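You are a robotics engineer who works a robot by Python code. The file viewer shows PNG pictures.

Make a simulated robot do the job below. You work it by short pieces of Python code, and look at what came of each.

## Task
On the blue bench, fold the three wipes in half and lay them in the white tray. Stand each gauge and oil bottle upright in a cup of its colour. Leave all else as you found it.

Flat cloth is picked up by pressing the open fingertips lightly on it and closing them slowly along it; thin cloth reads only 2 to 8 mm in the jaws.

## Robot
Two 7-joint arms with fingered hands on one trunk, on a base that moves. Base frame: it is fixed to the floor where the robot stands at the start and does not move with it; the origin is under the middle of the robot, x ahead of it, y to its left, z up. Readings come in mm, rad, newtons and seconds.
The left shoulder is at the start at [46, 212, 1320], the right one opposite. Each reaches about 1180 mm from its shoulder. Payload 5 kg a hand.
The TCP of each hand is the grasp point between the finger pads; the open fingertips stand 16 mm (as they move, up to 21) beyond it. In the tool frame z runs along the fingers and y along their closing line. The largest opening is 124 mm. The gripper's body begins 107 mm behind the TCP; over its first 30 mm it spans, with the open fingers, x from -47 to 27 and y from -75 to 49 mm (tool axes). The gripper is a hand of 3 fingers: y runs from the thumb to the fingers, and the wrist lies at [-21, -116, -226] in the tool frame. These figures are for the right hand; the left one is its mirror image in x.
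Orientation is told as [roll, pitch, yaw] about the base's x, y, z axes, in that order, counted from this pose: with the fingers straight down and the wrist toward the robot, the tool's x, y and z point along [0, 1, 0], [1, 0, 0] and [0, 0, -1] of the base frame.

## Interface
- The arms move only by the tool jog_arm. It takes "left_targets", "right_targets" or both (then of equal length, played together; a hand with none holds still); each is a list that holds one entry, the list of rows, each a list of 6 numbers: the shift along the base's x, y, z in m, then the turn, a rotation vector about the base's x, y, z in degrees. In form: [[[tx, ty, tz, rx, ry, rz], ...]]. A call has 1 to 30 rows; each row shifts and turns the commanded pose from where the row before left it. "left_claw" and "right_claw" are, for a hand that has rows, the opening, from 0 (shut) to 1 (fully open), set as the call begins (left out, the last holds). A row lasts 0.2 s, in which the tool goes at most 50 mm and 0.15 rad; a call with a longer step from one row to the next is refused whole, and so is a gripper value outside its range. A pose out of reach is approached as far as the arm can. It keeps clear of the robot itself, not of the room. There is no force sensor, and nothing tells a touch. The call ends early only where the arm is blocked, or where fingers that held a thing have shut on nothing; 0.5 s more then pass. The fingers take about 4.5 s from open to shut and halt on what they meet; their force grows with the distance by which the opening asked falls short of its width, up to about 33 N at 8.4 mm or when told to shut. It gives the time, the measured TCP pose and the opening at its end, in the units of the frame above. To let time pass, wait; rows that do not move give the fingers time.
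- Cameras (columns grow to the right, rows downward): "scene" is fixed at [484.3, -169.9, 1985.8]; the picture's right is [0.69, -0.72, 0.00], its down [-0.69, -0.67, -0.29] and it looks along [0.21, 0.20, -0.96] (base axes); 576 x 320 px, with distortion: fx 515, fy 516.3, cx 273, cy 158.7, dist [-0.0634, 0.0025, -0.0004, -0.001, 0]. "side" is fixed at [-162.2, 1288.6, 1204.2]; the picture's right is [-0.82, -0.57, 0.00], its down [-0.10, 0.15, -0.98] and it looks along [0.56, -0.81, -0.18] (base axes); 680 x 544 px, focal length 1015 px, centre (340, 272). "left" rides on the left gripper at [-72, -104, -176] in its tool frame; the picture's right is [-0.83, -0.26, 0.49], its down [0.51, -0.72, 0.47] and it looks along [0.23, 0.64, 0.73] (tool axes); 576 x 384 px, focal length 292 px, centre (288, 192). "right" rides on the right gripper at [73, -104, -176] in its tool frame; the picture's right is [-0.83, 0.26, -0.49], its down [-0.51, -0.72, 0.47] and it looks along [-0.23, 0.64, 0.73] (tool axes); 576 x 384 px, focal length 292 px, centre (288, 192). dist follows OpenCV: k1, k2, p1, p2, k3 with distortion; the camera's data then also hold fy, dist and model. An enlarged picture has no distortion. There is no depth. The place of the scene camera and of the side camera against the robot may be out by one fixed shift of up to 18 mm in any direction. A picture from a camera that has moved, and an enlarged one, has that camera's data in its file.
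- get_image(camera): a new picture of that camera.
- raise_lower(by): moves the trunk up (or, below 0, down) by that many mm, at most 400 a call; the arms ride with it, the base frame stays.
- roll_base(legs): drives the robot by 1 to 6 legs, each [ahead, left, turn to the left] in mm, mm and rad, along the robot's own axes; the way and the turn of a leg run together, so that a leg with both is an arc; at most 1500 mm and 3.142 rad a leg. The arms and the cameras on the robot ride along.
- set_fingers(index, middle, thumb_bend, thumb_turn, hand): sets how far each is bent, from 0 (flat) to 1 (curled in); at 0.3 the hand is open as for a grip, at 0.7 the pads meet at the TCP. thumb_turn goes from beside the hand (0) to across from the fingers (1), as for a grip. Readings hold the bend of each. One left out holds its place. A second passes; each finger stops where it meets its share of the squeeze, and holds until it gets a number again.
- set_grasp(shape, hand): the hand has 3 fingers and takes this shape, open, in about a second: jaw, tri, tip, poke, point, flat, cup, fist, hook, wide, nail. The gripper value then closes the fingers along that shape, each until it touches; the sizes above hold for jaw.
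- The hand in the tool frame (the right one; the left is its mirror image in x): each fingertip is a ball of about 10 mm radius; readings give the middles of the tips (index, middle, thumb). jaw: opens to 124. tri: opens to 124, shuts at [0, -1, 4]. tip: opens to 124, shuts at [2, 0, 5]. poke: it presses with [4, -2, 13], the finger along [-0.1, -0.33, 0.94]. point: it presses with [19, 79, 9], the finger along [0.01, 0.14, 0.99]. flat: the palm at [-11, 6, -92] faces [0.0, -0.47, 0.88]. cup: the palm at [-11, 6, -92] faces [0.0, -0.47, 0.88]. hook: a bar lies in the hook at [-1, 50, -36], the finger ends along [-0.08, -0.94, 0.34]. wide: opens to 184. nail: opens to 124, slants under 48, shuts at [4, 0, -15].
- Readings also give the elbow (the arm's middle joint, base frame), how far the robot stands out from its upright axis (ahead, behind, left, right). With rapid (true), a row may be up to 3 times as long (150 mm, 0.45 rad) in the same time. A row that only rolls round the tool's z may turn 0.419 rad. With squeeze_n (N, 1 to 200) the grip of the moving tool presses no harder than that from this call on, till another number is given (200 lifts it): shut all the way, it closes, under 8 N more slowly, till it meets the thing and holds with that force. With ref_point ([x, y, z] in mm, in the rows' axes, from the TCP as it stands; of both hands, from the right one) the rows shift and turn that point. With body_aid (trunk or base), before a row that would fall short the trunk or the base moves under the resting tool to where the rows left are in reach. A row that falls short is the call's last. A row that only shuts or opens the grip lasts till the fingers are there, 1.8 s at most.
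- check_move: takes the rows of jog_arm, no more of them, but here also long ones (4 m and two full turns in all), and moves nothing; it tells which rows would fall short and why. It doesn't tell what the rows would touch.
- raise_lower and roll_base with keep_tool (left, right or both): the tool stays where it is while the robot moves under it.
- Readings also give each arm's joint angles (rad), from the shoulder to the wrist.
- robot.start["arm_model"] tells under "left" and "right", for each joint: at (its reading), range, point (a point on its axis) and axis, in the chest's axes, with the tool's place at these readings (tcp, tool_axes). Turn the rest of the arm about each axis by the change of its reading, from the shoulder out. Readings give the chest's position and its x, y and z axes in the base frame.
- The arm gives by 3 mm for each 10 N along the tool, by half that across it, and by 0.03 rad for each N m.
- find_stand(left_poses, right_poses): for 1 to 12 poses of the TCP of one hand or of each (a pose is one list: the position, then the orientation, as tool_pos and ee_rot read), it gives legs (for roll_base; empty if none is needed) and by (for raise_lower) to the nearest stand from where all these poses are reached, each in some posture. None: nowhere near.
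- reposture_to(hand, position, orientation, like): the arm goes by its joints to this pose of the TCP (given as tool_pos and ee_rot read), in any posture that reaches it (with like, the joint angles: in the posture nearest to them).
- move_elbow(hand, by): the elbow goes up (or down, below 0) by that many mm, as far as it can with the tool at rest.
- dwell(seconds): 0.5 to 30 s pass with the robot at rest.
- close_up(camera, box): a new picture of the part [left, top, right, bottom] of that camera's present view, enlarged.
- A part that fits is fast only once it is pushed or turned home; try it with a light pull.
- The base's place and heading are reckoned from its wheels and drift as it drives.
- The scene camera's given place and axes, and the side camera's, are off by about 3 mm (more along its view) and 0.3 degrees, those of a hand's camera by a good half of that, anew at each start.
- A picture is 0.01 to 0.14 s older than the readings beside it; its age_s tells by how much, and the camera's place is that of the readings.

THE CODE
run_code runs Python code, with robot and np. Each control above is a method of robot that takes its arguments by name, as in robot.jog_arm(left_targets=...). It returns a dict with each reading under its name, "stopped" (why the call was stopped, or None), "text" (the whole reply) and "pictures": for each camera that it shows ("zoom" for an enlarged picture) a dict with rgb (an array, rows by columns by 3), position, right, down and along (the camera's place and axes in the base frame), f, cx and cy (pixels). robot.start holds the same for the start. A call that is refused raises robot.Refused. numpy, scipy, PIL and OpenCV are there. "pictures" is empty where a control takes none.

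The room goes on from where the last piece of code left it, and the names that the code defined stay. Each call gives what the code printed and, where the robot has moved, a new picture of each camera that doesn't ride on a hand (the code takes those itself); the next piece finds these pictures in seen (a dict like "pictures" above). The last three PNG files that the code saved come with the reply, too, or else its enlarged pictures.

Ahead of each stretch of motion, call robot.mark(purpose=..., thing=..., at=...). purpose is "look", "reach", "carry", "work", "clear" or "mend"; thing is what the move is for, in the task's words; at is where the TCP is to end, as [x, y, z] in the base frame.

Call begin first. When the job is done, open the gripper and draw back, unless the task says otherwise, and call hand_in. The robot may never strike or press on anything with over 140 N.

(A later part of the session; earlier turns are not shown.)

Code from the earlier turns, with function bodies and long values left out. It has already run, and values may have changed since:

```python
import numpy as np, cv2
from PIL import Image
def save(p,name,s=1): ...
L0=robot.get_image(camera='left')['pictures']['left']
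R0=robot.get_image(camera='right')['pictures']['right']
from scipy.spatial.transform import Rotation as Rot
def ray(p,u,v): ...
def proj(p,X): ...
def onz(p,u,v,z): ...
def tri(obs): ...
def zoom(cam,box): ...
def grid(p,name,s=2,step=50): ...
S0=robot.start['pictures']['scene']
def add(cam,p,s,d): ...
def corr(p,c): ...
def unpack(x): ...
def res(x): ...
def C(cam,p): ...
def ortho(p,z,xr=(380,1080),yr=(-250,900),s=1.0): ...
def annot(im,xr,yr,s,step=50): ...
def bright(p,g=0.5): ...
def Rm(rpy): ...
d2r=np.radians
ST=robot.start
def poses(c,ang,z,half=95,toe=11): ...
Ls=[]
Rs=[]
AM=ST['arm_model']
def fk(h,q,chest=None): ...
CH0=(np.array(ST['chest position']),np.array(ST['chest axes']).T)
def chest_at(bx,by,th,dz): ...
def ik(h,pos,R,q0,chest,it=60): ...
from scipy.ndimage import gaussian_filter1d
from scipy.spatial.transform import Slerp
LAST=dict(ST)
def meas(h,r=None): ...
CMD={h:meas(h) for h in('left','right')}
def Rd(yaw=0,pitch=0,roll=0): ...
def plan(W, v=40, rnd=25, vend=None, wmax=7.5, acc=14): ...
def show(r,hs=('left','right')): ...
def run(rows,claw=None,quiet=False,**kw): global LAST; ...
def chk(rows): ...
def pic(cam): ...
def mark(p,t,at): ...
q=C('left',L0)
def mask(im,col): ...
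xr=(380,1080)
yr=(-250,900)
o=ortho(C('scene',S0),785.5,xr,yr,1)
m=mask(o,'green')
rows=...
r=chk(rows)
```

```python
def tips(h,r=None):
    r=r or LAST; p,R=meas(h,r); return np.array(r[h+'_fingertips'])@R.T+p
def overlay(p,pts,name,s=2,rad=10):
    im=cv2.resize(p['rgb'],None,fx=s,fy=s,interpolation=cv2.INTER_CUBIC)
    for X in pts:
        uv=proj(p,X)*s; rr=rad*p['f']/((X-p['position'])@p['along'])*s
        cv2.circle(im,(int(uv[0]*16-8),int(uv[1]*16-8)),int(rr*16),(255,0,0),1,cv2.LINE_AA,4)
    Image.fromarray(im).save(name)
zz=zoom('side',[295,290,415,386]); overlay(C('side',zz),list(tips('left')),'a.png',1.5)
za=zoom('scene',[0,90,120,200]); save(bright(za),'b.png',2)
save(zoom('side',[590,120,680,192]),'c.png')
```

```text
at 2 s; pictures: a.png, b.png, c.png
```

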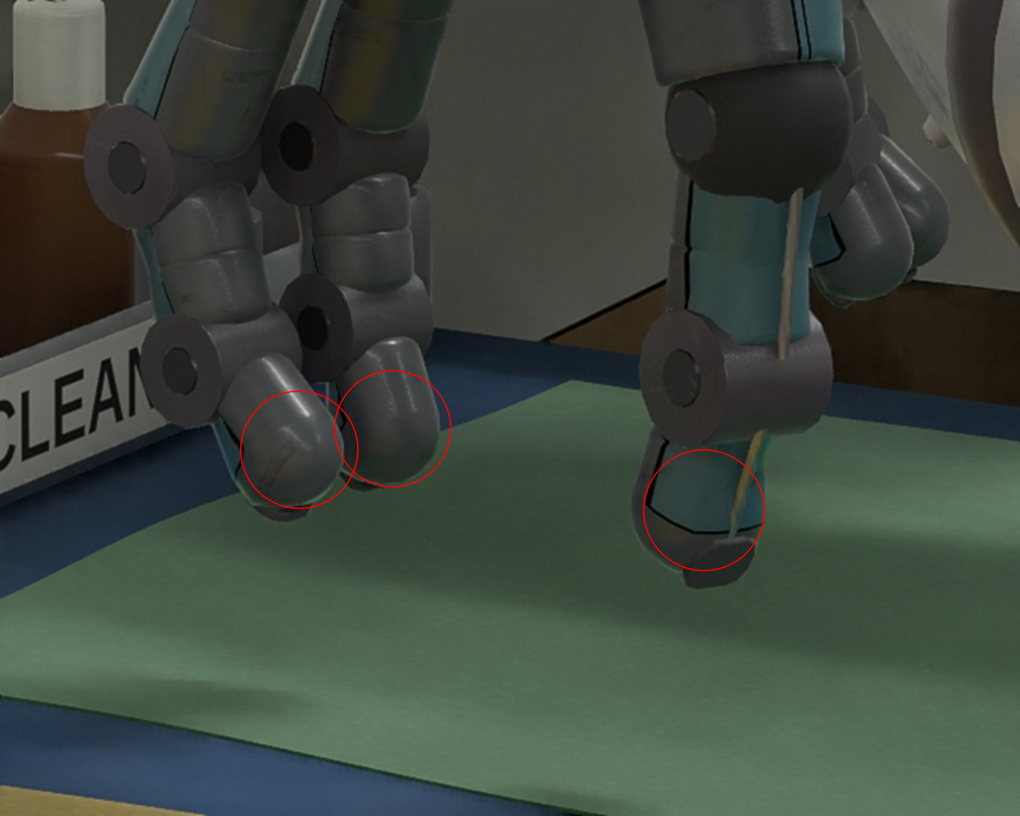

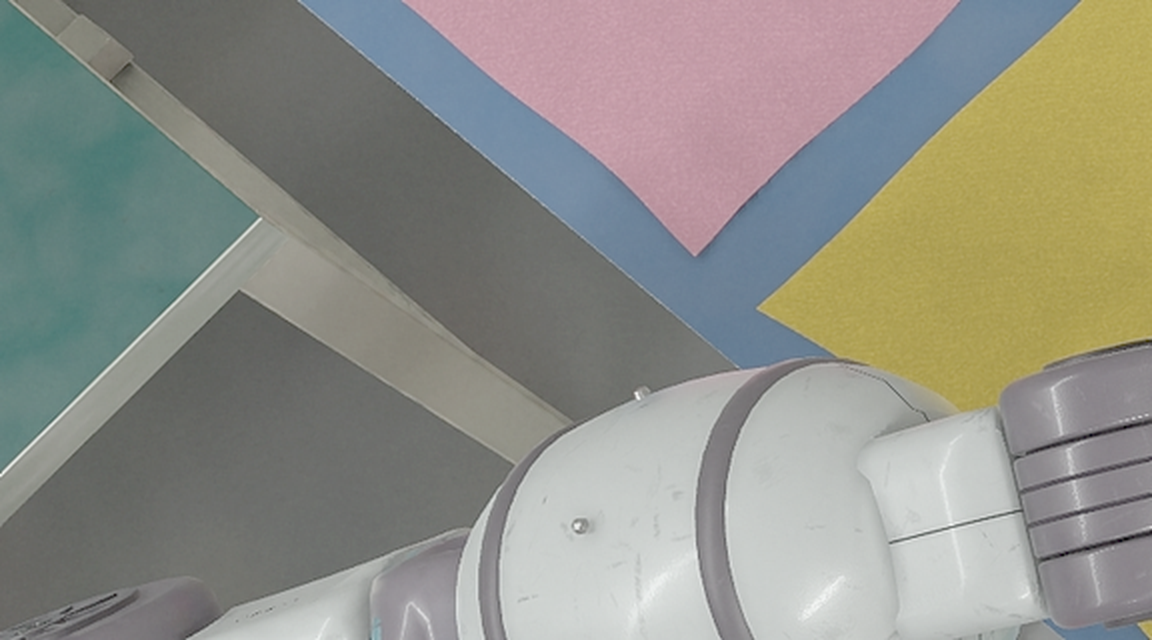

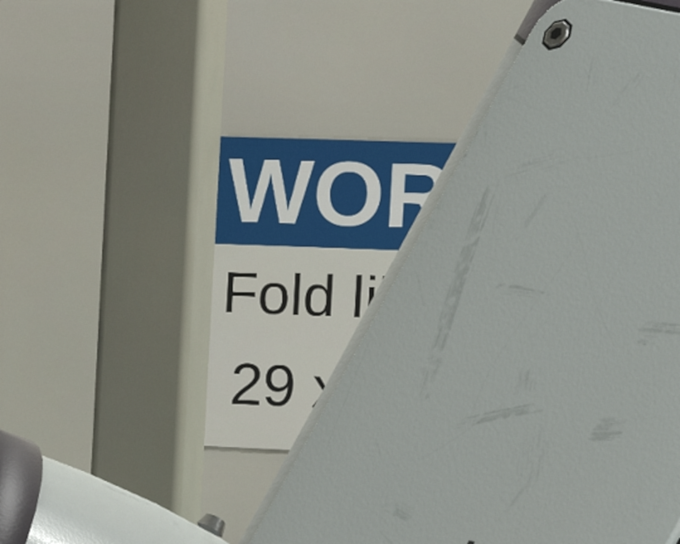

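```python
q=C('scene',za)
for z in (500,600,650,700,750): print('side table corner',onz(q,131,108.5,z))
print('pink nr',onz(q,696/2,257/2,786),'yel nl',onz(q,757/2,309/2,786))
mark('reach','green wipe',(632,-72,799))
run(plan({'left':[((627,117,799.5),None)],'right':[((632,-72,799),None)]},v=12,vend=3,acc=8))
zz=zoom('side',[295,310,415,406]); overlay(C('side',zz),list(tips('left')),'a.png',1.5)
```

```text
side table corner [309.81 805.83 500.  ]
side table corner [321.92 740.13 600.  ]
side table corner [327.97 707.28 650.  ]
side table corner [334.03 674.43 700.  ]
side table corner [340.09 641.58 750.  ]
pink nr [462.5  468.98 786.  ] yel nl [465.39 432.06 786.  ]
t 4.1 stopped None
  left [627.6 117.4 800.4] err [0.6 0.4 0.9] rot [-0.1 -0.2 -9.9] gap 59.7 bend [0.51, 0.51, 0.51, 1.0] tips [[-7.4, 38.9, 5.0], [15.2, 39.1, 4.6], [-0.4, -39.9, 3.8]] elbow [170.9, 403.8, 899.1]
  right [632.1 -72.2 799.5] err [ 0.1 -0.2  0.5] rot [ 0.  -0.3 12.2] gap 58.1 bend [0.51, 0.51, 0.51, 1.0] tips [[7.9, 37.8, 4.4], [-15.1, 39.5, 4.8], [-0.2, -40.6, 2.9]] elbow [158.2, -311.9, 864.1]
at 4 s; pictures: scene, side, a.png
```

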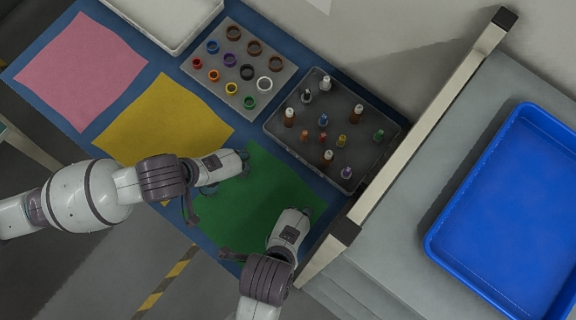

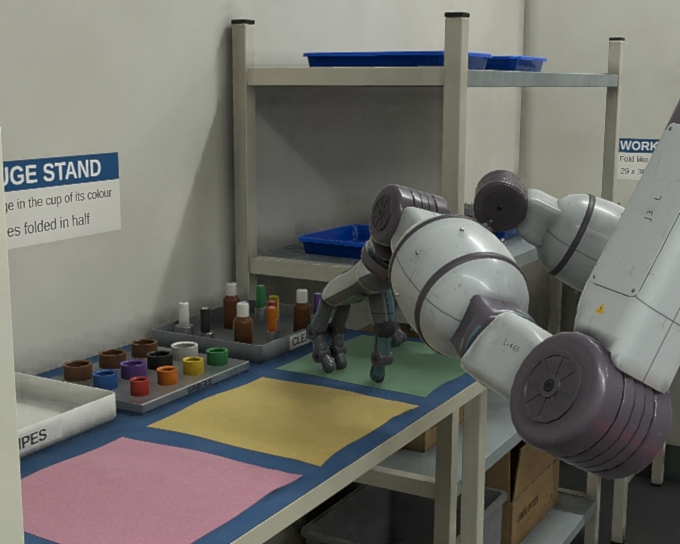

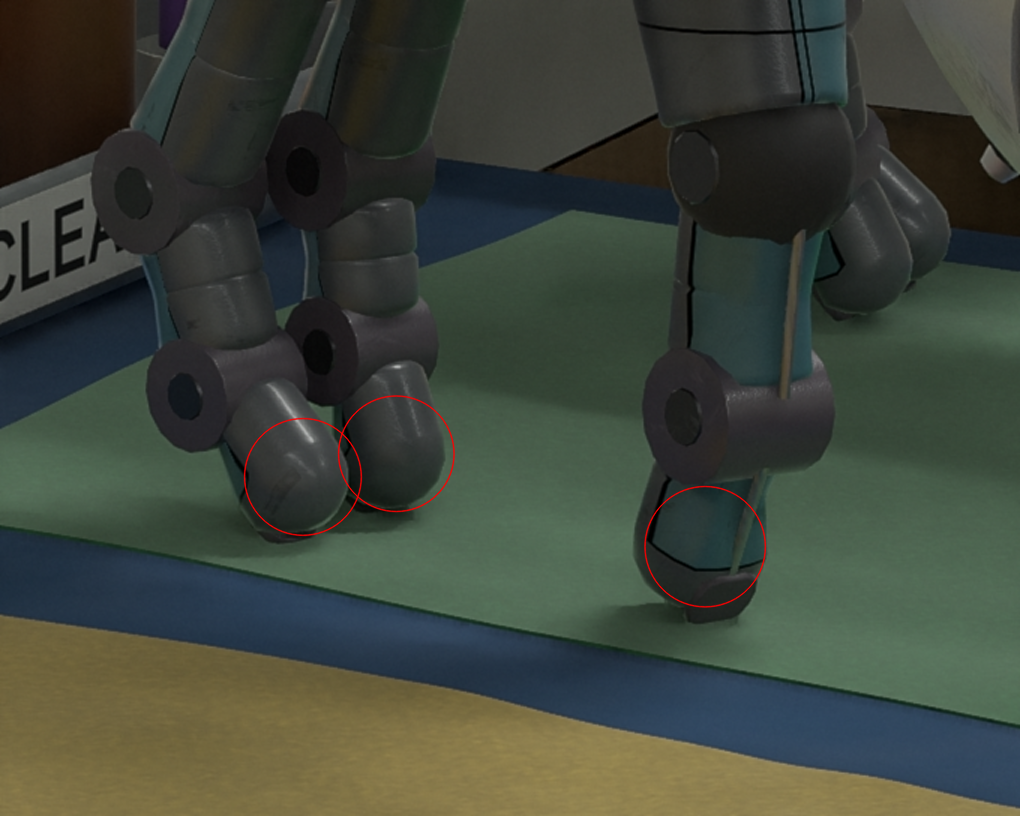

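```python
mark('work','green wipe',(632,-72,797.5))
rw=np.zeros((11,6)); rw[0,2]=-0.0015
run({'left':rw,'right':rw},claw=0)
zz=zoom('side',[270,300,450,420]); save(zz,'a.png',1.5)
L1=pic('left');R1=pic('right'); save(L1,'l.png',1.5);save(R1,'r.png',1.5)
```

```text
t 6.7 stopped None
  left [627.  116.7 800.7] err [ 0.  -0.3  2.7] rot [-0.1 -0.2 -9.9] gap 0.0 bend [0.7, 0.71, 0.68, 1.0] tips [[-8.0, 7.1, 4.5], [14.3, 3.5, 5.3], [-0.8, -15.1, 3.9]] elbow [170.9, 403.8, 899.1]
  right [631.1 -72.1 800.6] err [-0.9 -0.1  3.1] rot [ 0.  -0.2 12.2] gap 0.0 bend [0.69, 0.71, 0.7, 1.0] tips [[9.0, 5.0, 6.2], [-15.4, 4.7, 6.0], [-0.1, -15.0, 5.1]] elbow [158.2, -311.9, 864.1]
at 7 s; pictures: scene, side, a.png, l.png, r.png
```

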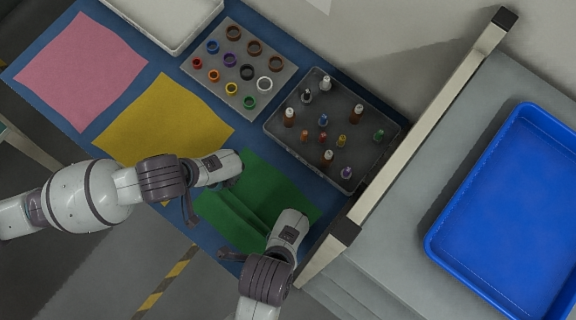

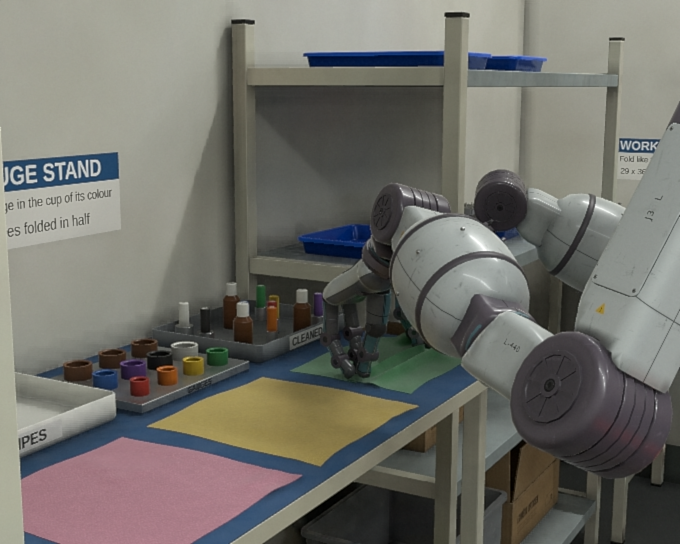

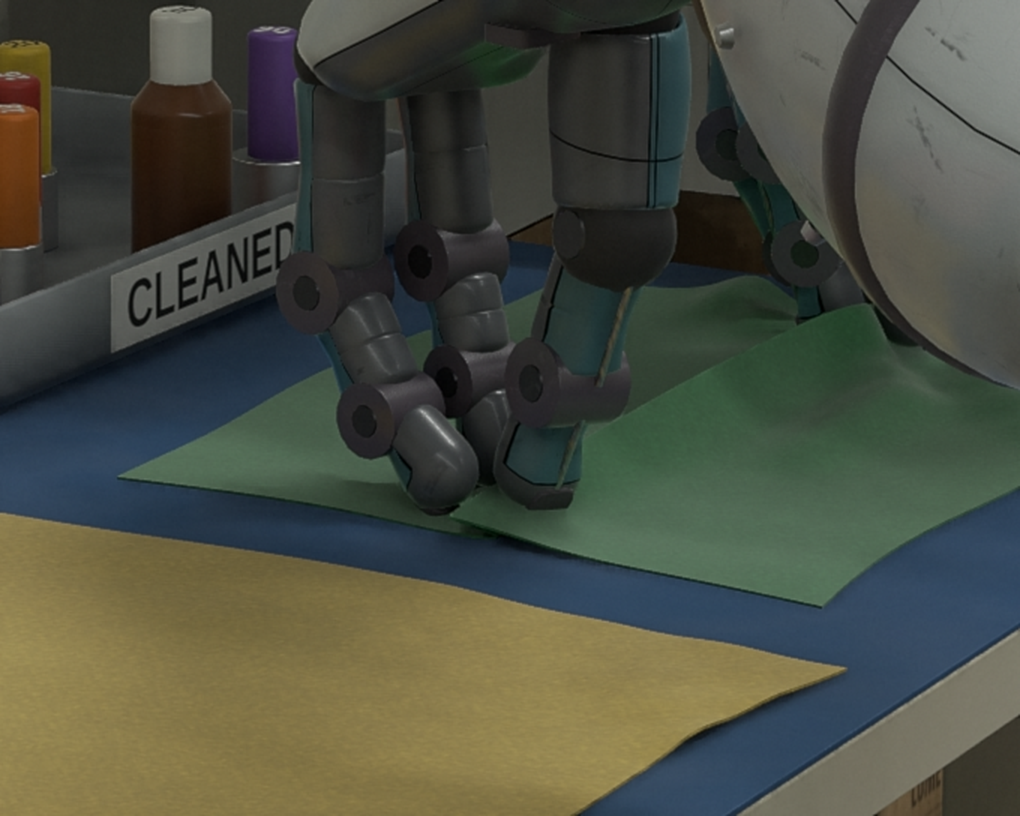

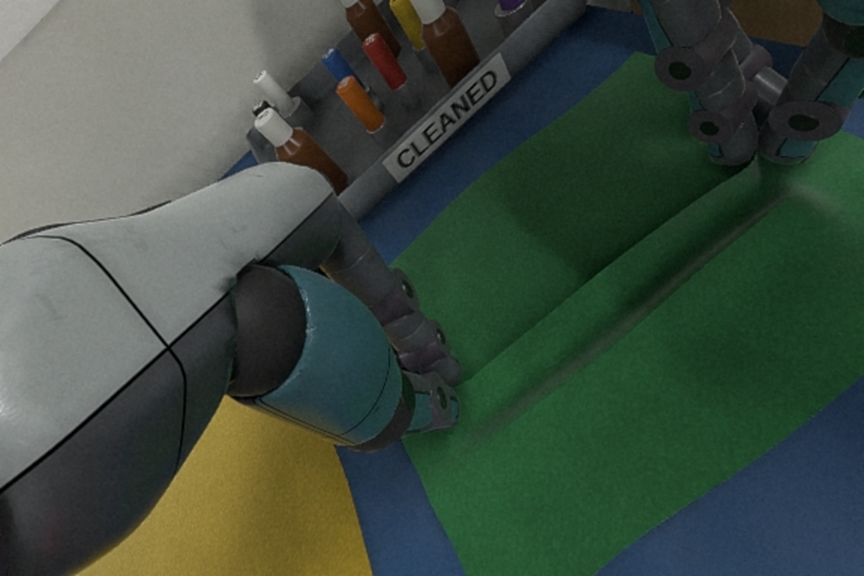

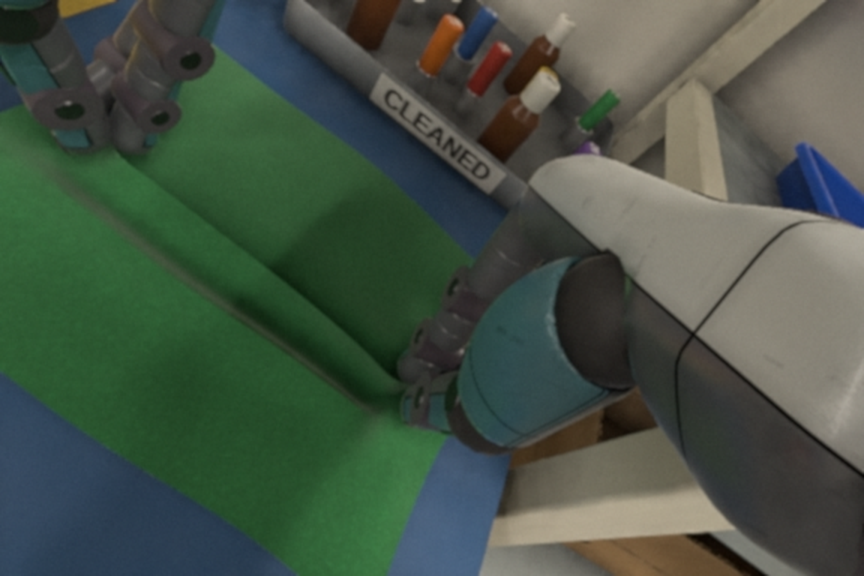

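```python
save(bright(zoom('side',[320,340,390,396]),0.7),'a.png',1.6)
save(bright(zoom('left',[450,50,570,150]),0.6),'b.png',2)
save(bright(zoom('right',[20,50,140,140]),0.6),'c.png',2)
```

```text
at 8 s; pictures: a.png, b.png, c.png
```

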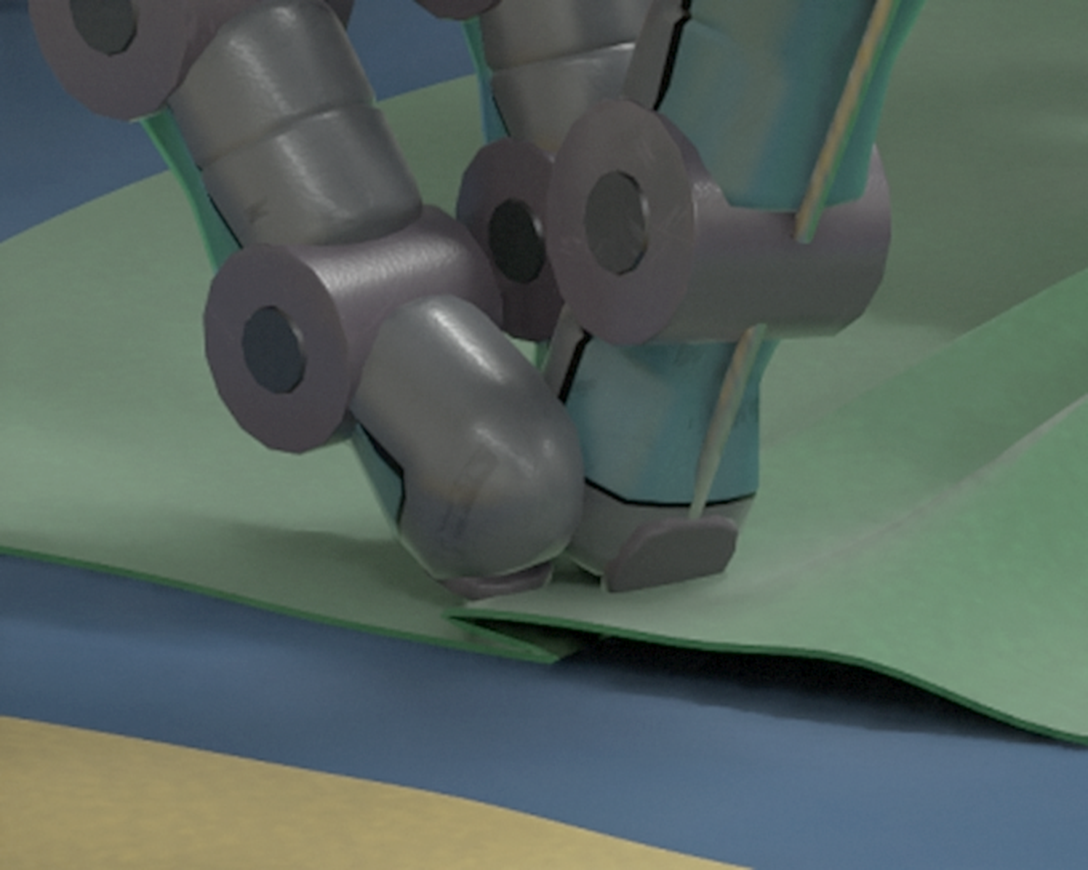

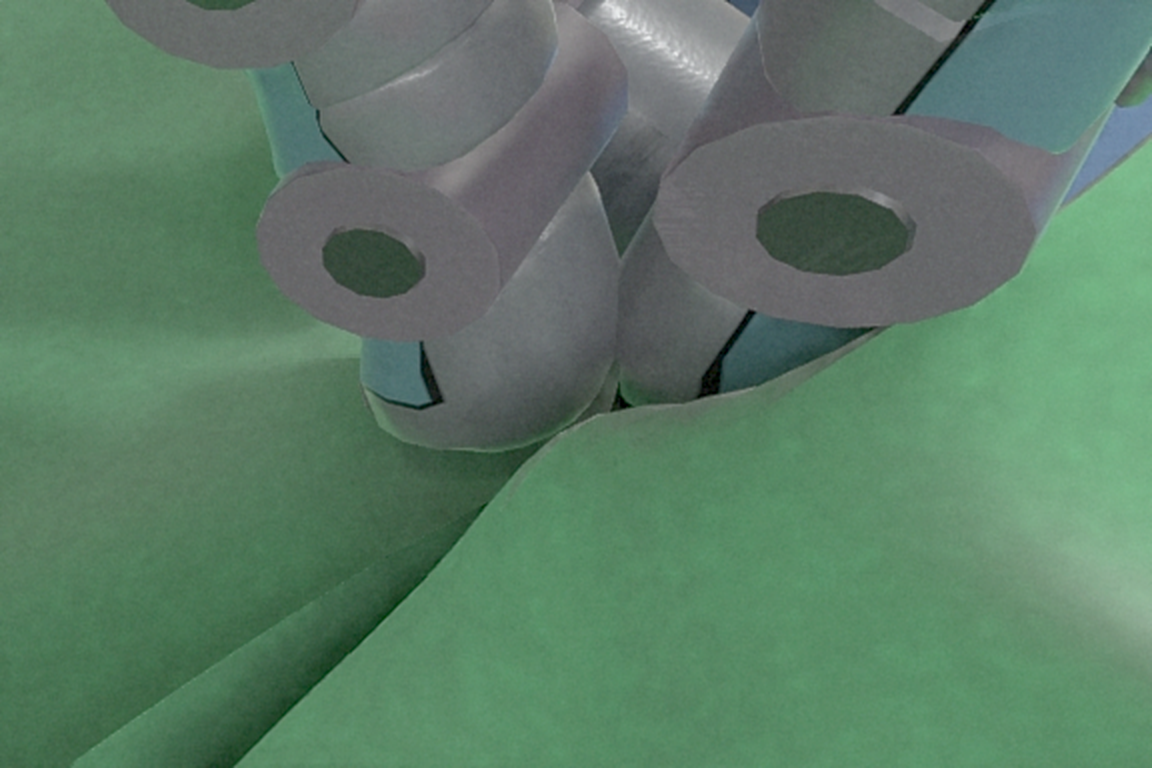

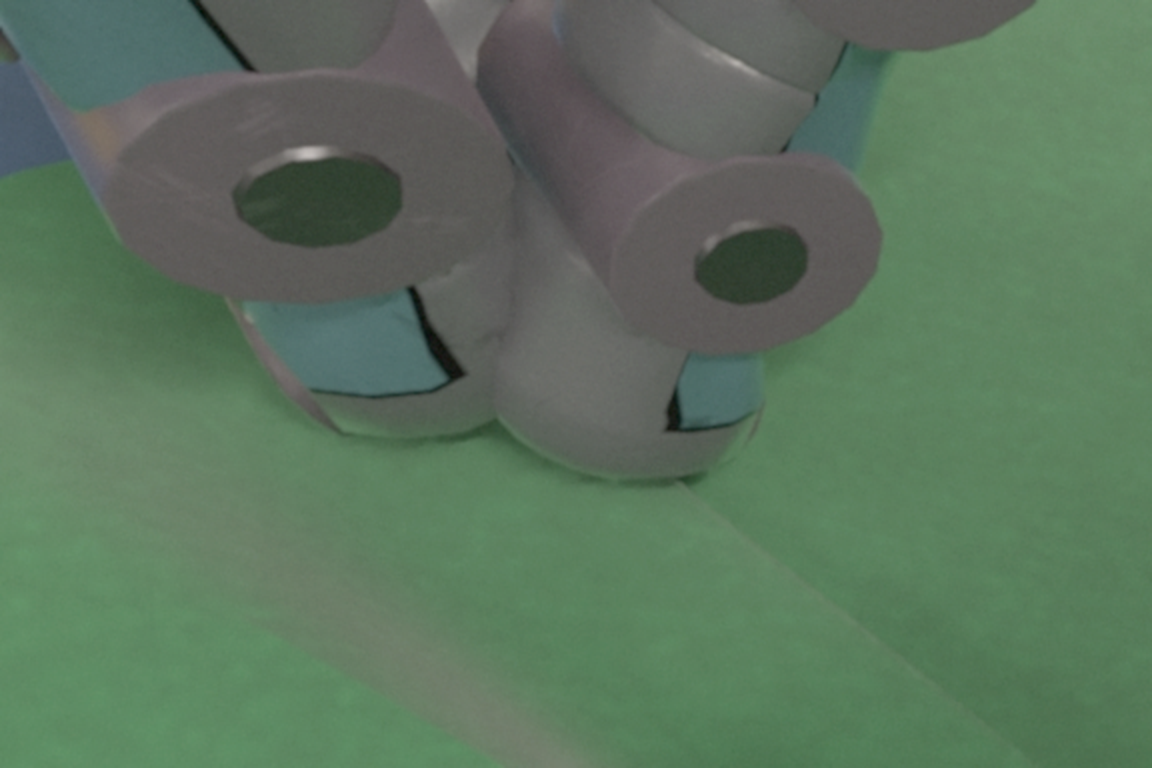

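```python
za=zoom('scene',[175,130,335,290]); xr=(460,800);yr=(-150,200)
save(annot(bright(ortho(C('scene',za),786,xr,yr,3),0.7),xr,yr,3,25),'a.png')
zb=zoom('side',[285,335,425,405]); q=C('side',zb)
# view of the left edge on the plane y=148
xs=np.arange(740,500,-0.2); zs=np.arange(830,770,-0.2); XX,ZZ=np.meshgrid(xs,zs)
uv=proj(q,np.stack([XX.ravel(),np.full(XX.size,148),ZZ.ravel()],1)).reshape(XX.shape+(2,)).astype(np.float32)-.5
im=bright(cv2.remap(q['rgb'],uv[...,0],uv[...,1],cv2.INTER_CUBIC),0.7)
for x in range(500,741,20): cv2.putText(im,'|'+str(x),(int((740-x)*5),290),0,0.45,(255,255,0),1)
save(im,'b.png')
save(bright(zoom('left',[270,60,560,320]),0.6),'c.png',2)
```

```text
at 8 s; pictures: a.png, b.png, c.png
```

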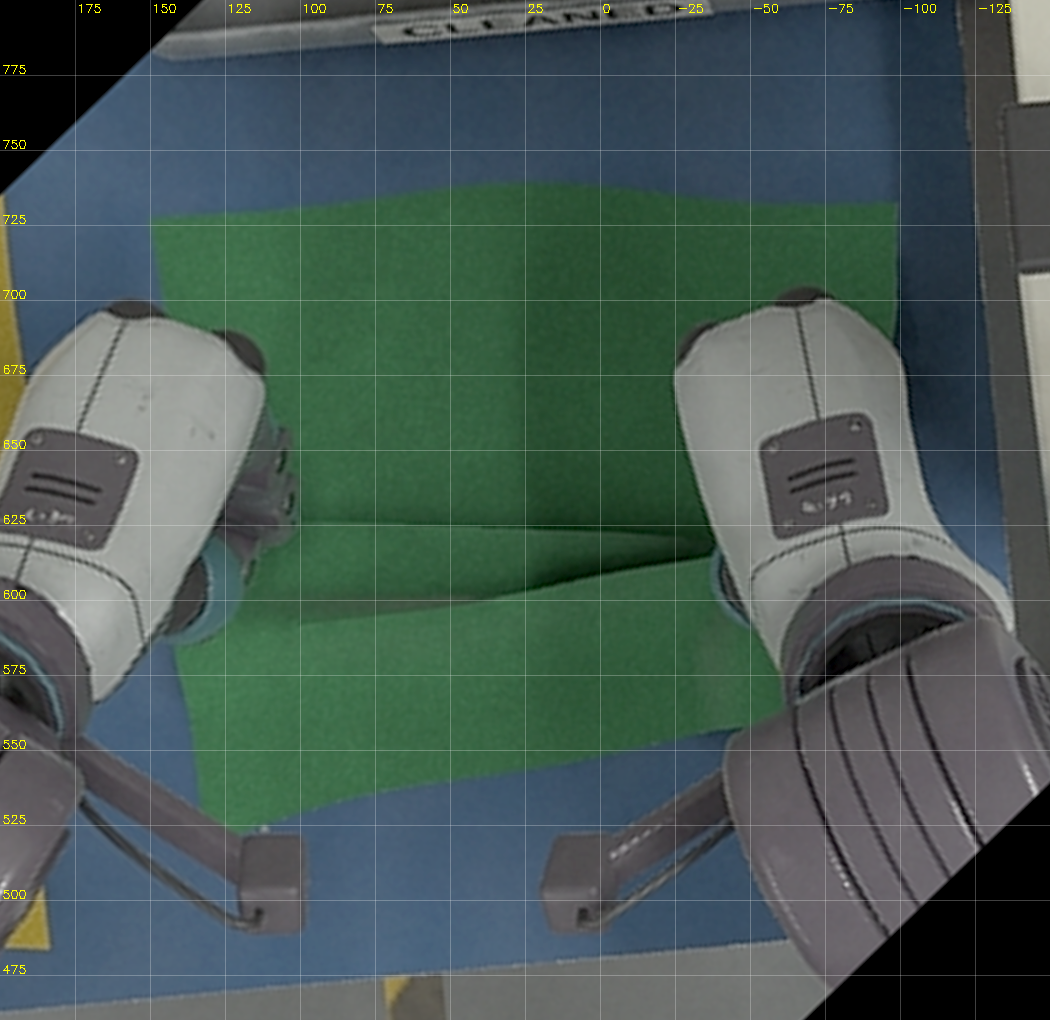

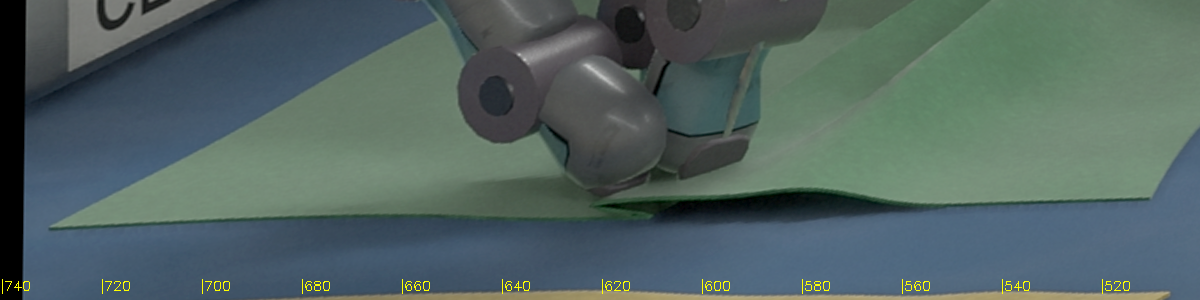

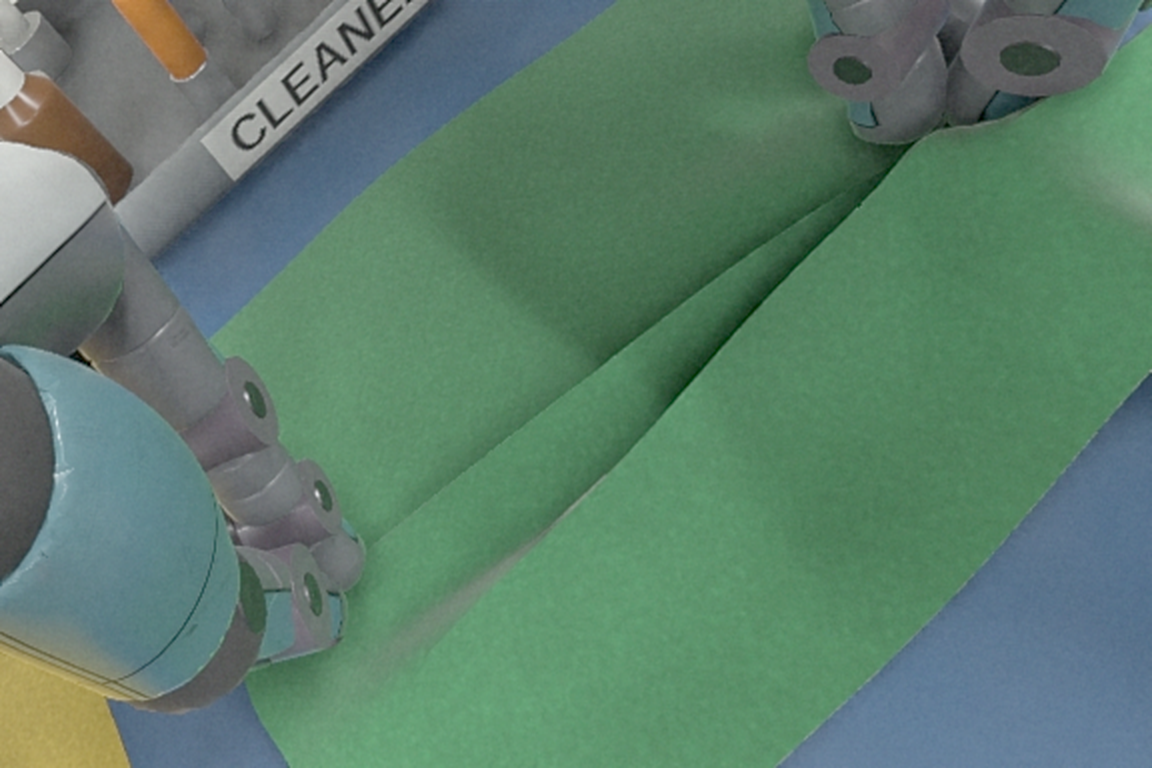

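```python
mark('work','green wipe',(632,-72,835))
run(plan({'left':[((627,117,835),None)],'right':[((632,-72,835),None)]},v=10,acc=5))
zz=zoom('side',[270,300,450,420]); save(zz,'a.png',1.5)
L1=pic('left');R1=pic('right'); save(L1,'l.png',1.5);save(R1,'r.png',1.5)
```

```text
t 9.8 stopped None
  left [627.3 117.1 835.1] err [0.3 0.1 0.1] rot [-0.1  0.  -9.9] gap 0.0 bend [0.71, 0.71, 0.71, 1.0] tips [[-9.6, 4.8, 3.8], [14.8, 4.3, 3.6], [1.9, -4.9, 1.6]] elbow [184.0, 405.0, 902.9]
  right [631.8 -71.9 835.4] err [-0.2  0.1  0.4] rot [ 0.  -0.3 12.2] gap 0.0 bend [0.7, 0.72, 0.7, 1.0] tips [[8.6, 2.0, 5.1], [-15.0, 0.9, 4.0], [-1.2, -13.7, 4.0]] elbow [171.9, -309.9, 868.0]
at 10 s; pictures: scene, side, a.png, l.png, r.png
```

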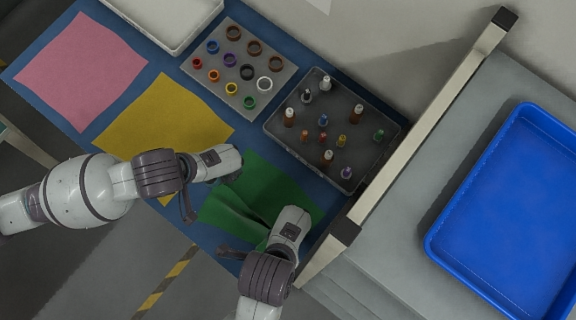

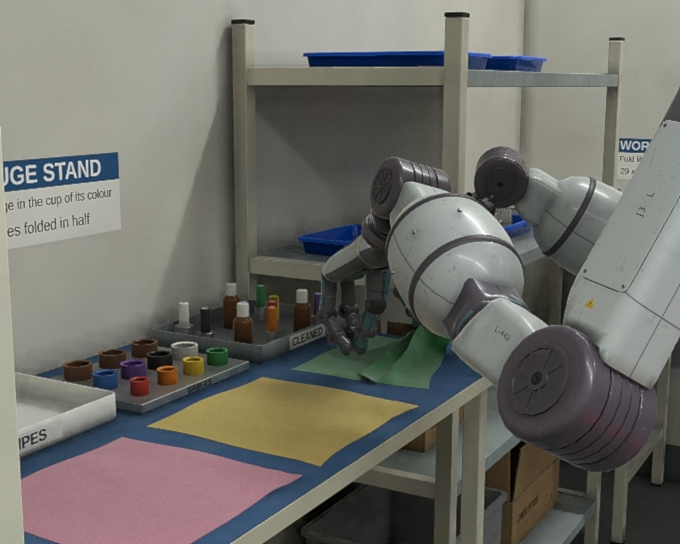

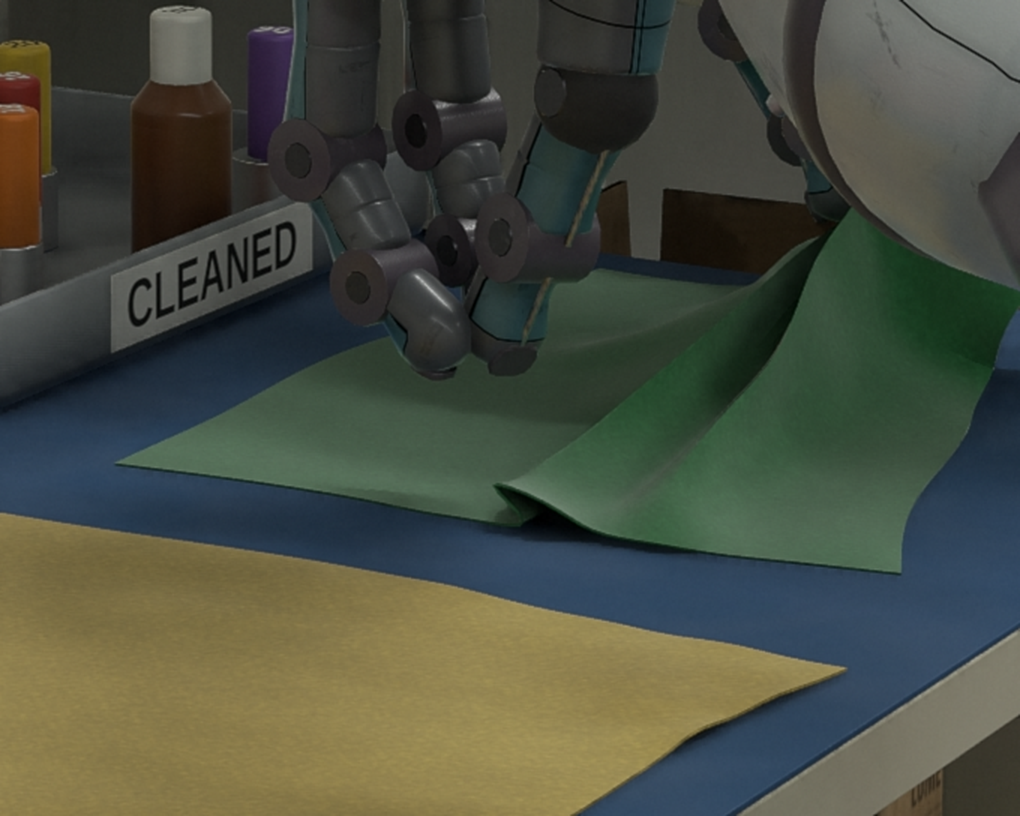

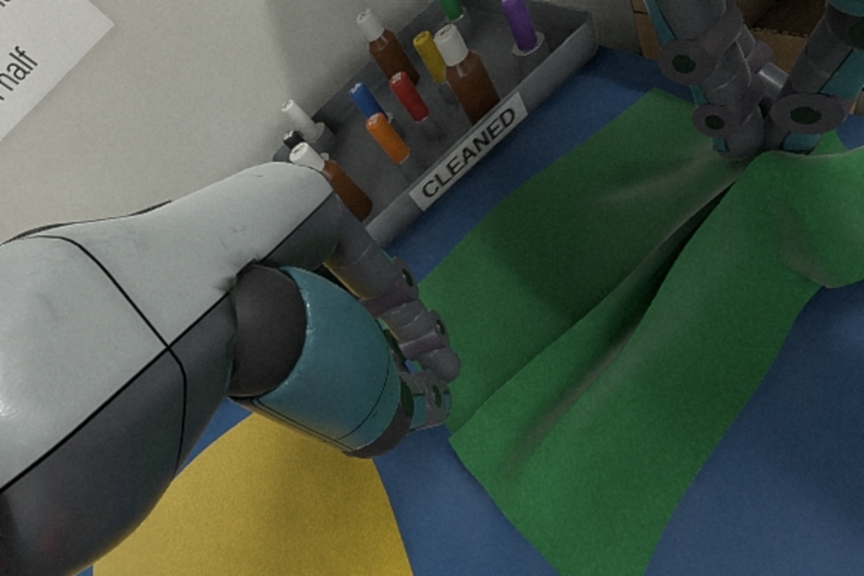

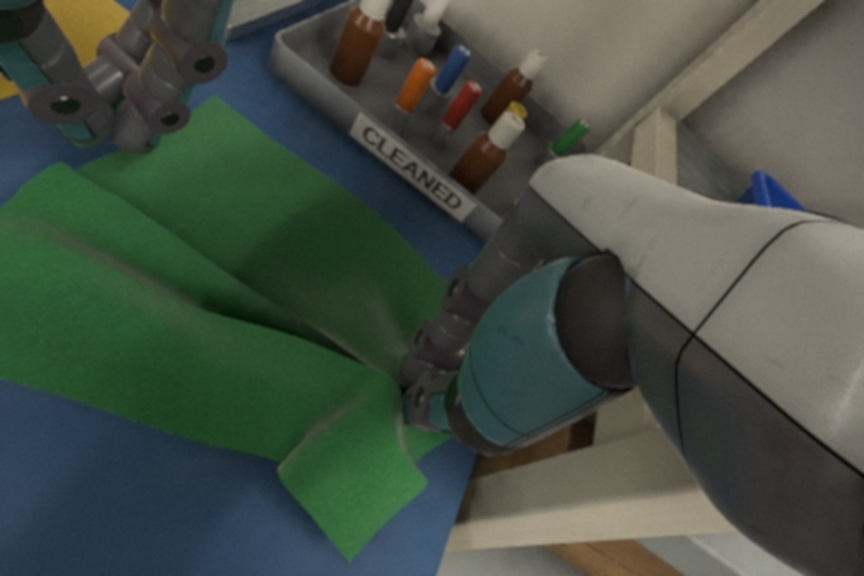

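```python
za=zoom('scene',[175,130,335,290]); xr=(460,800);yr=(-150,200)
save(annot(bright(ortho(C('scene',za),786,xr,yr,3),0.7),xr,yr,3,25),'a.png')
save(bright(zoom('left',[426,50,576,200]),0.6),'b.png',2)
save(bright(zoom('right',[160,200,340,384]),0.6),'c.png',2)
```

```text
at 15 s; pictures: a.png, b.png, c.png
```

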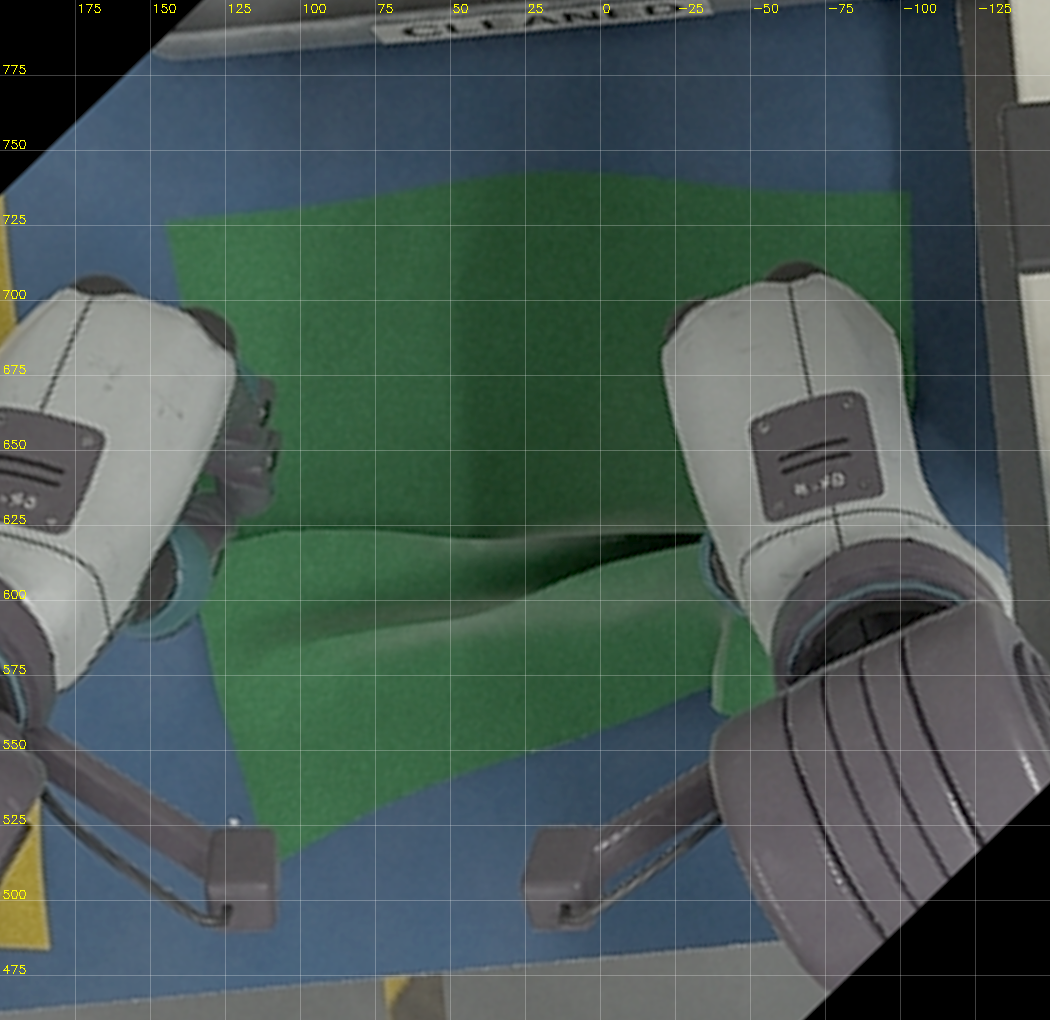

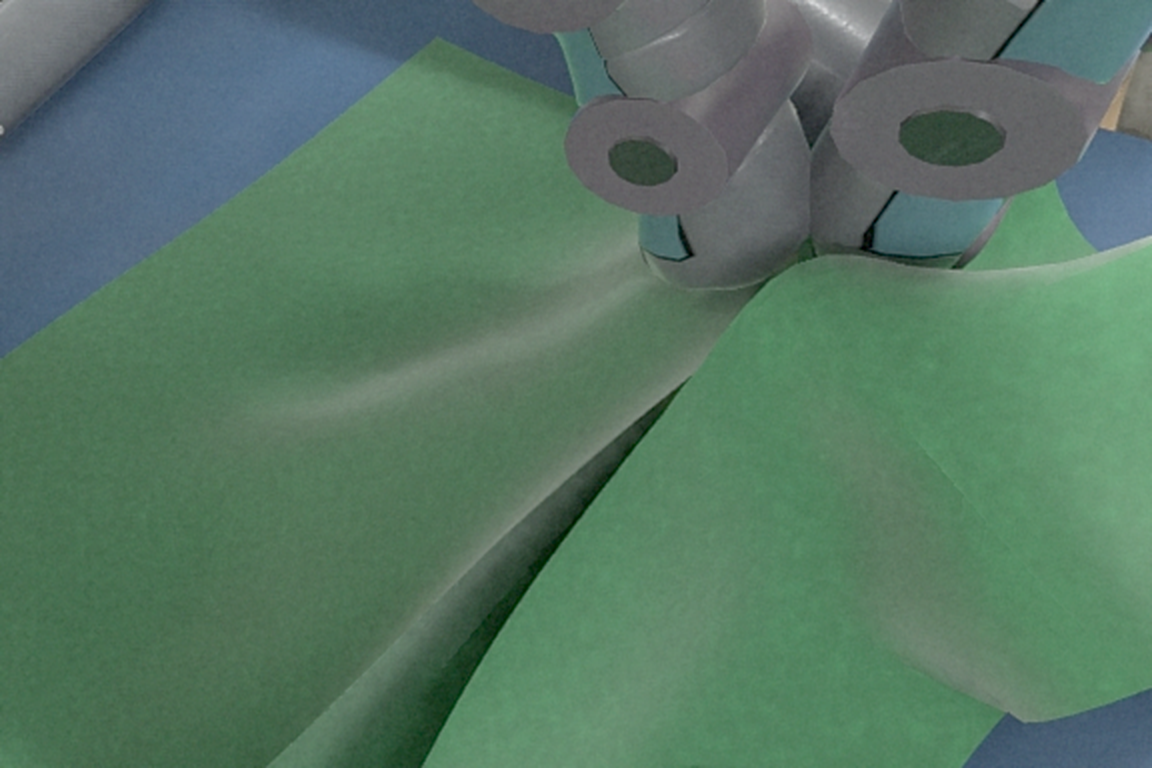

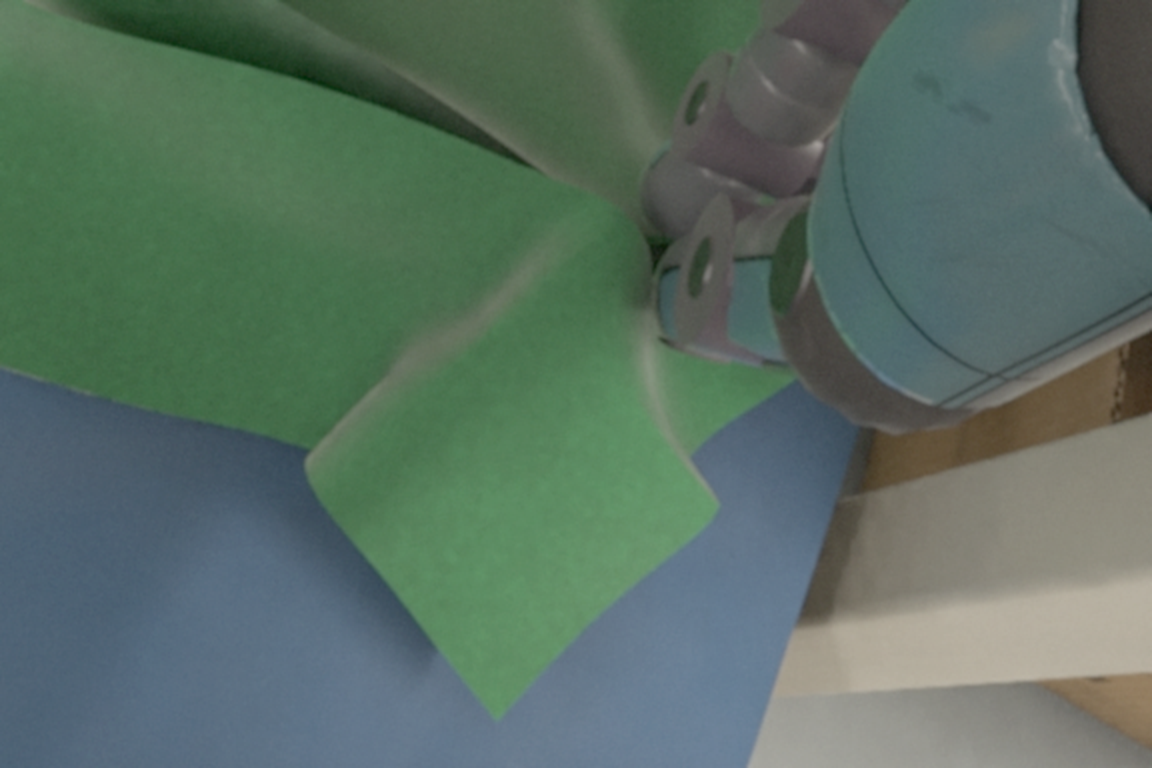

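```python
mark('mend','green wipe',(562,-76,812))
run(plan({'right':[((595,-74,828),None),((562,-76,812),None)]},v=12,acc=6))
def topview(name='a.png',xr=(440,800),yr=(-150,200),s=2.5,z=786):
    uv=proj(C('scene',S0),[[x,y,z] for x in xr for y in yr]); lo=np.clip(uv.min(0),0,[576,320]); hi=np.clip(uv.max(0),0,[576,320])
    za=zoom('scene',[lo[0],lo[1],hi[0],hi[1]]); o=ortho(C('scene',za),z,xr,yr,s)
    save(annot(bright(o,0.7),xr,yr,s,25),name); return o
topview()
L1=pic('left');R1=pic('right'); save(bright(L1,.7),'l.png',1.5);save(bright(R1,.7),'r.png',1.5)
```

```text
t 17.2 stopped None
  right [561.8 -75.7 812.1] err [-0.2  0.3  0.1] rot [ 0.2  0.2 12.2] gap 0.0 bend [0.71, 0.72, 0.7, 1.0] tips [[9.2, 1.3, 3.9], [-14.9, 0.8, 5.1], [-1.2, -13.7, 4.0]] elbow [104.9, -326.1, 857.9]
at 17 s; pictures: scene, side, a.png, l.png, r.png
```

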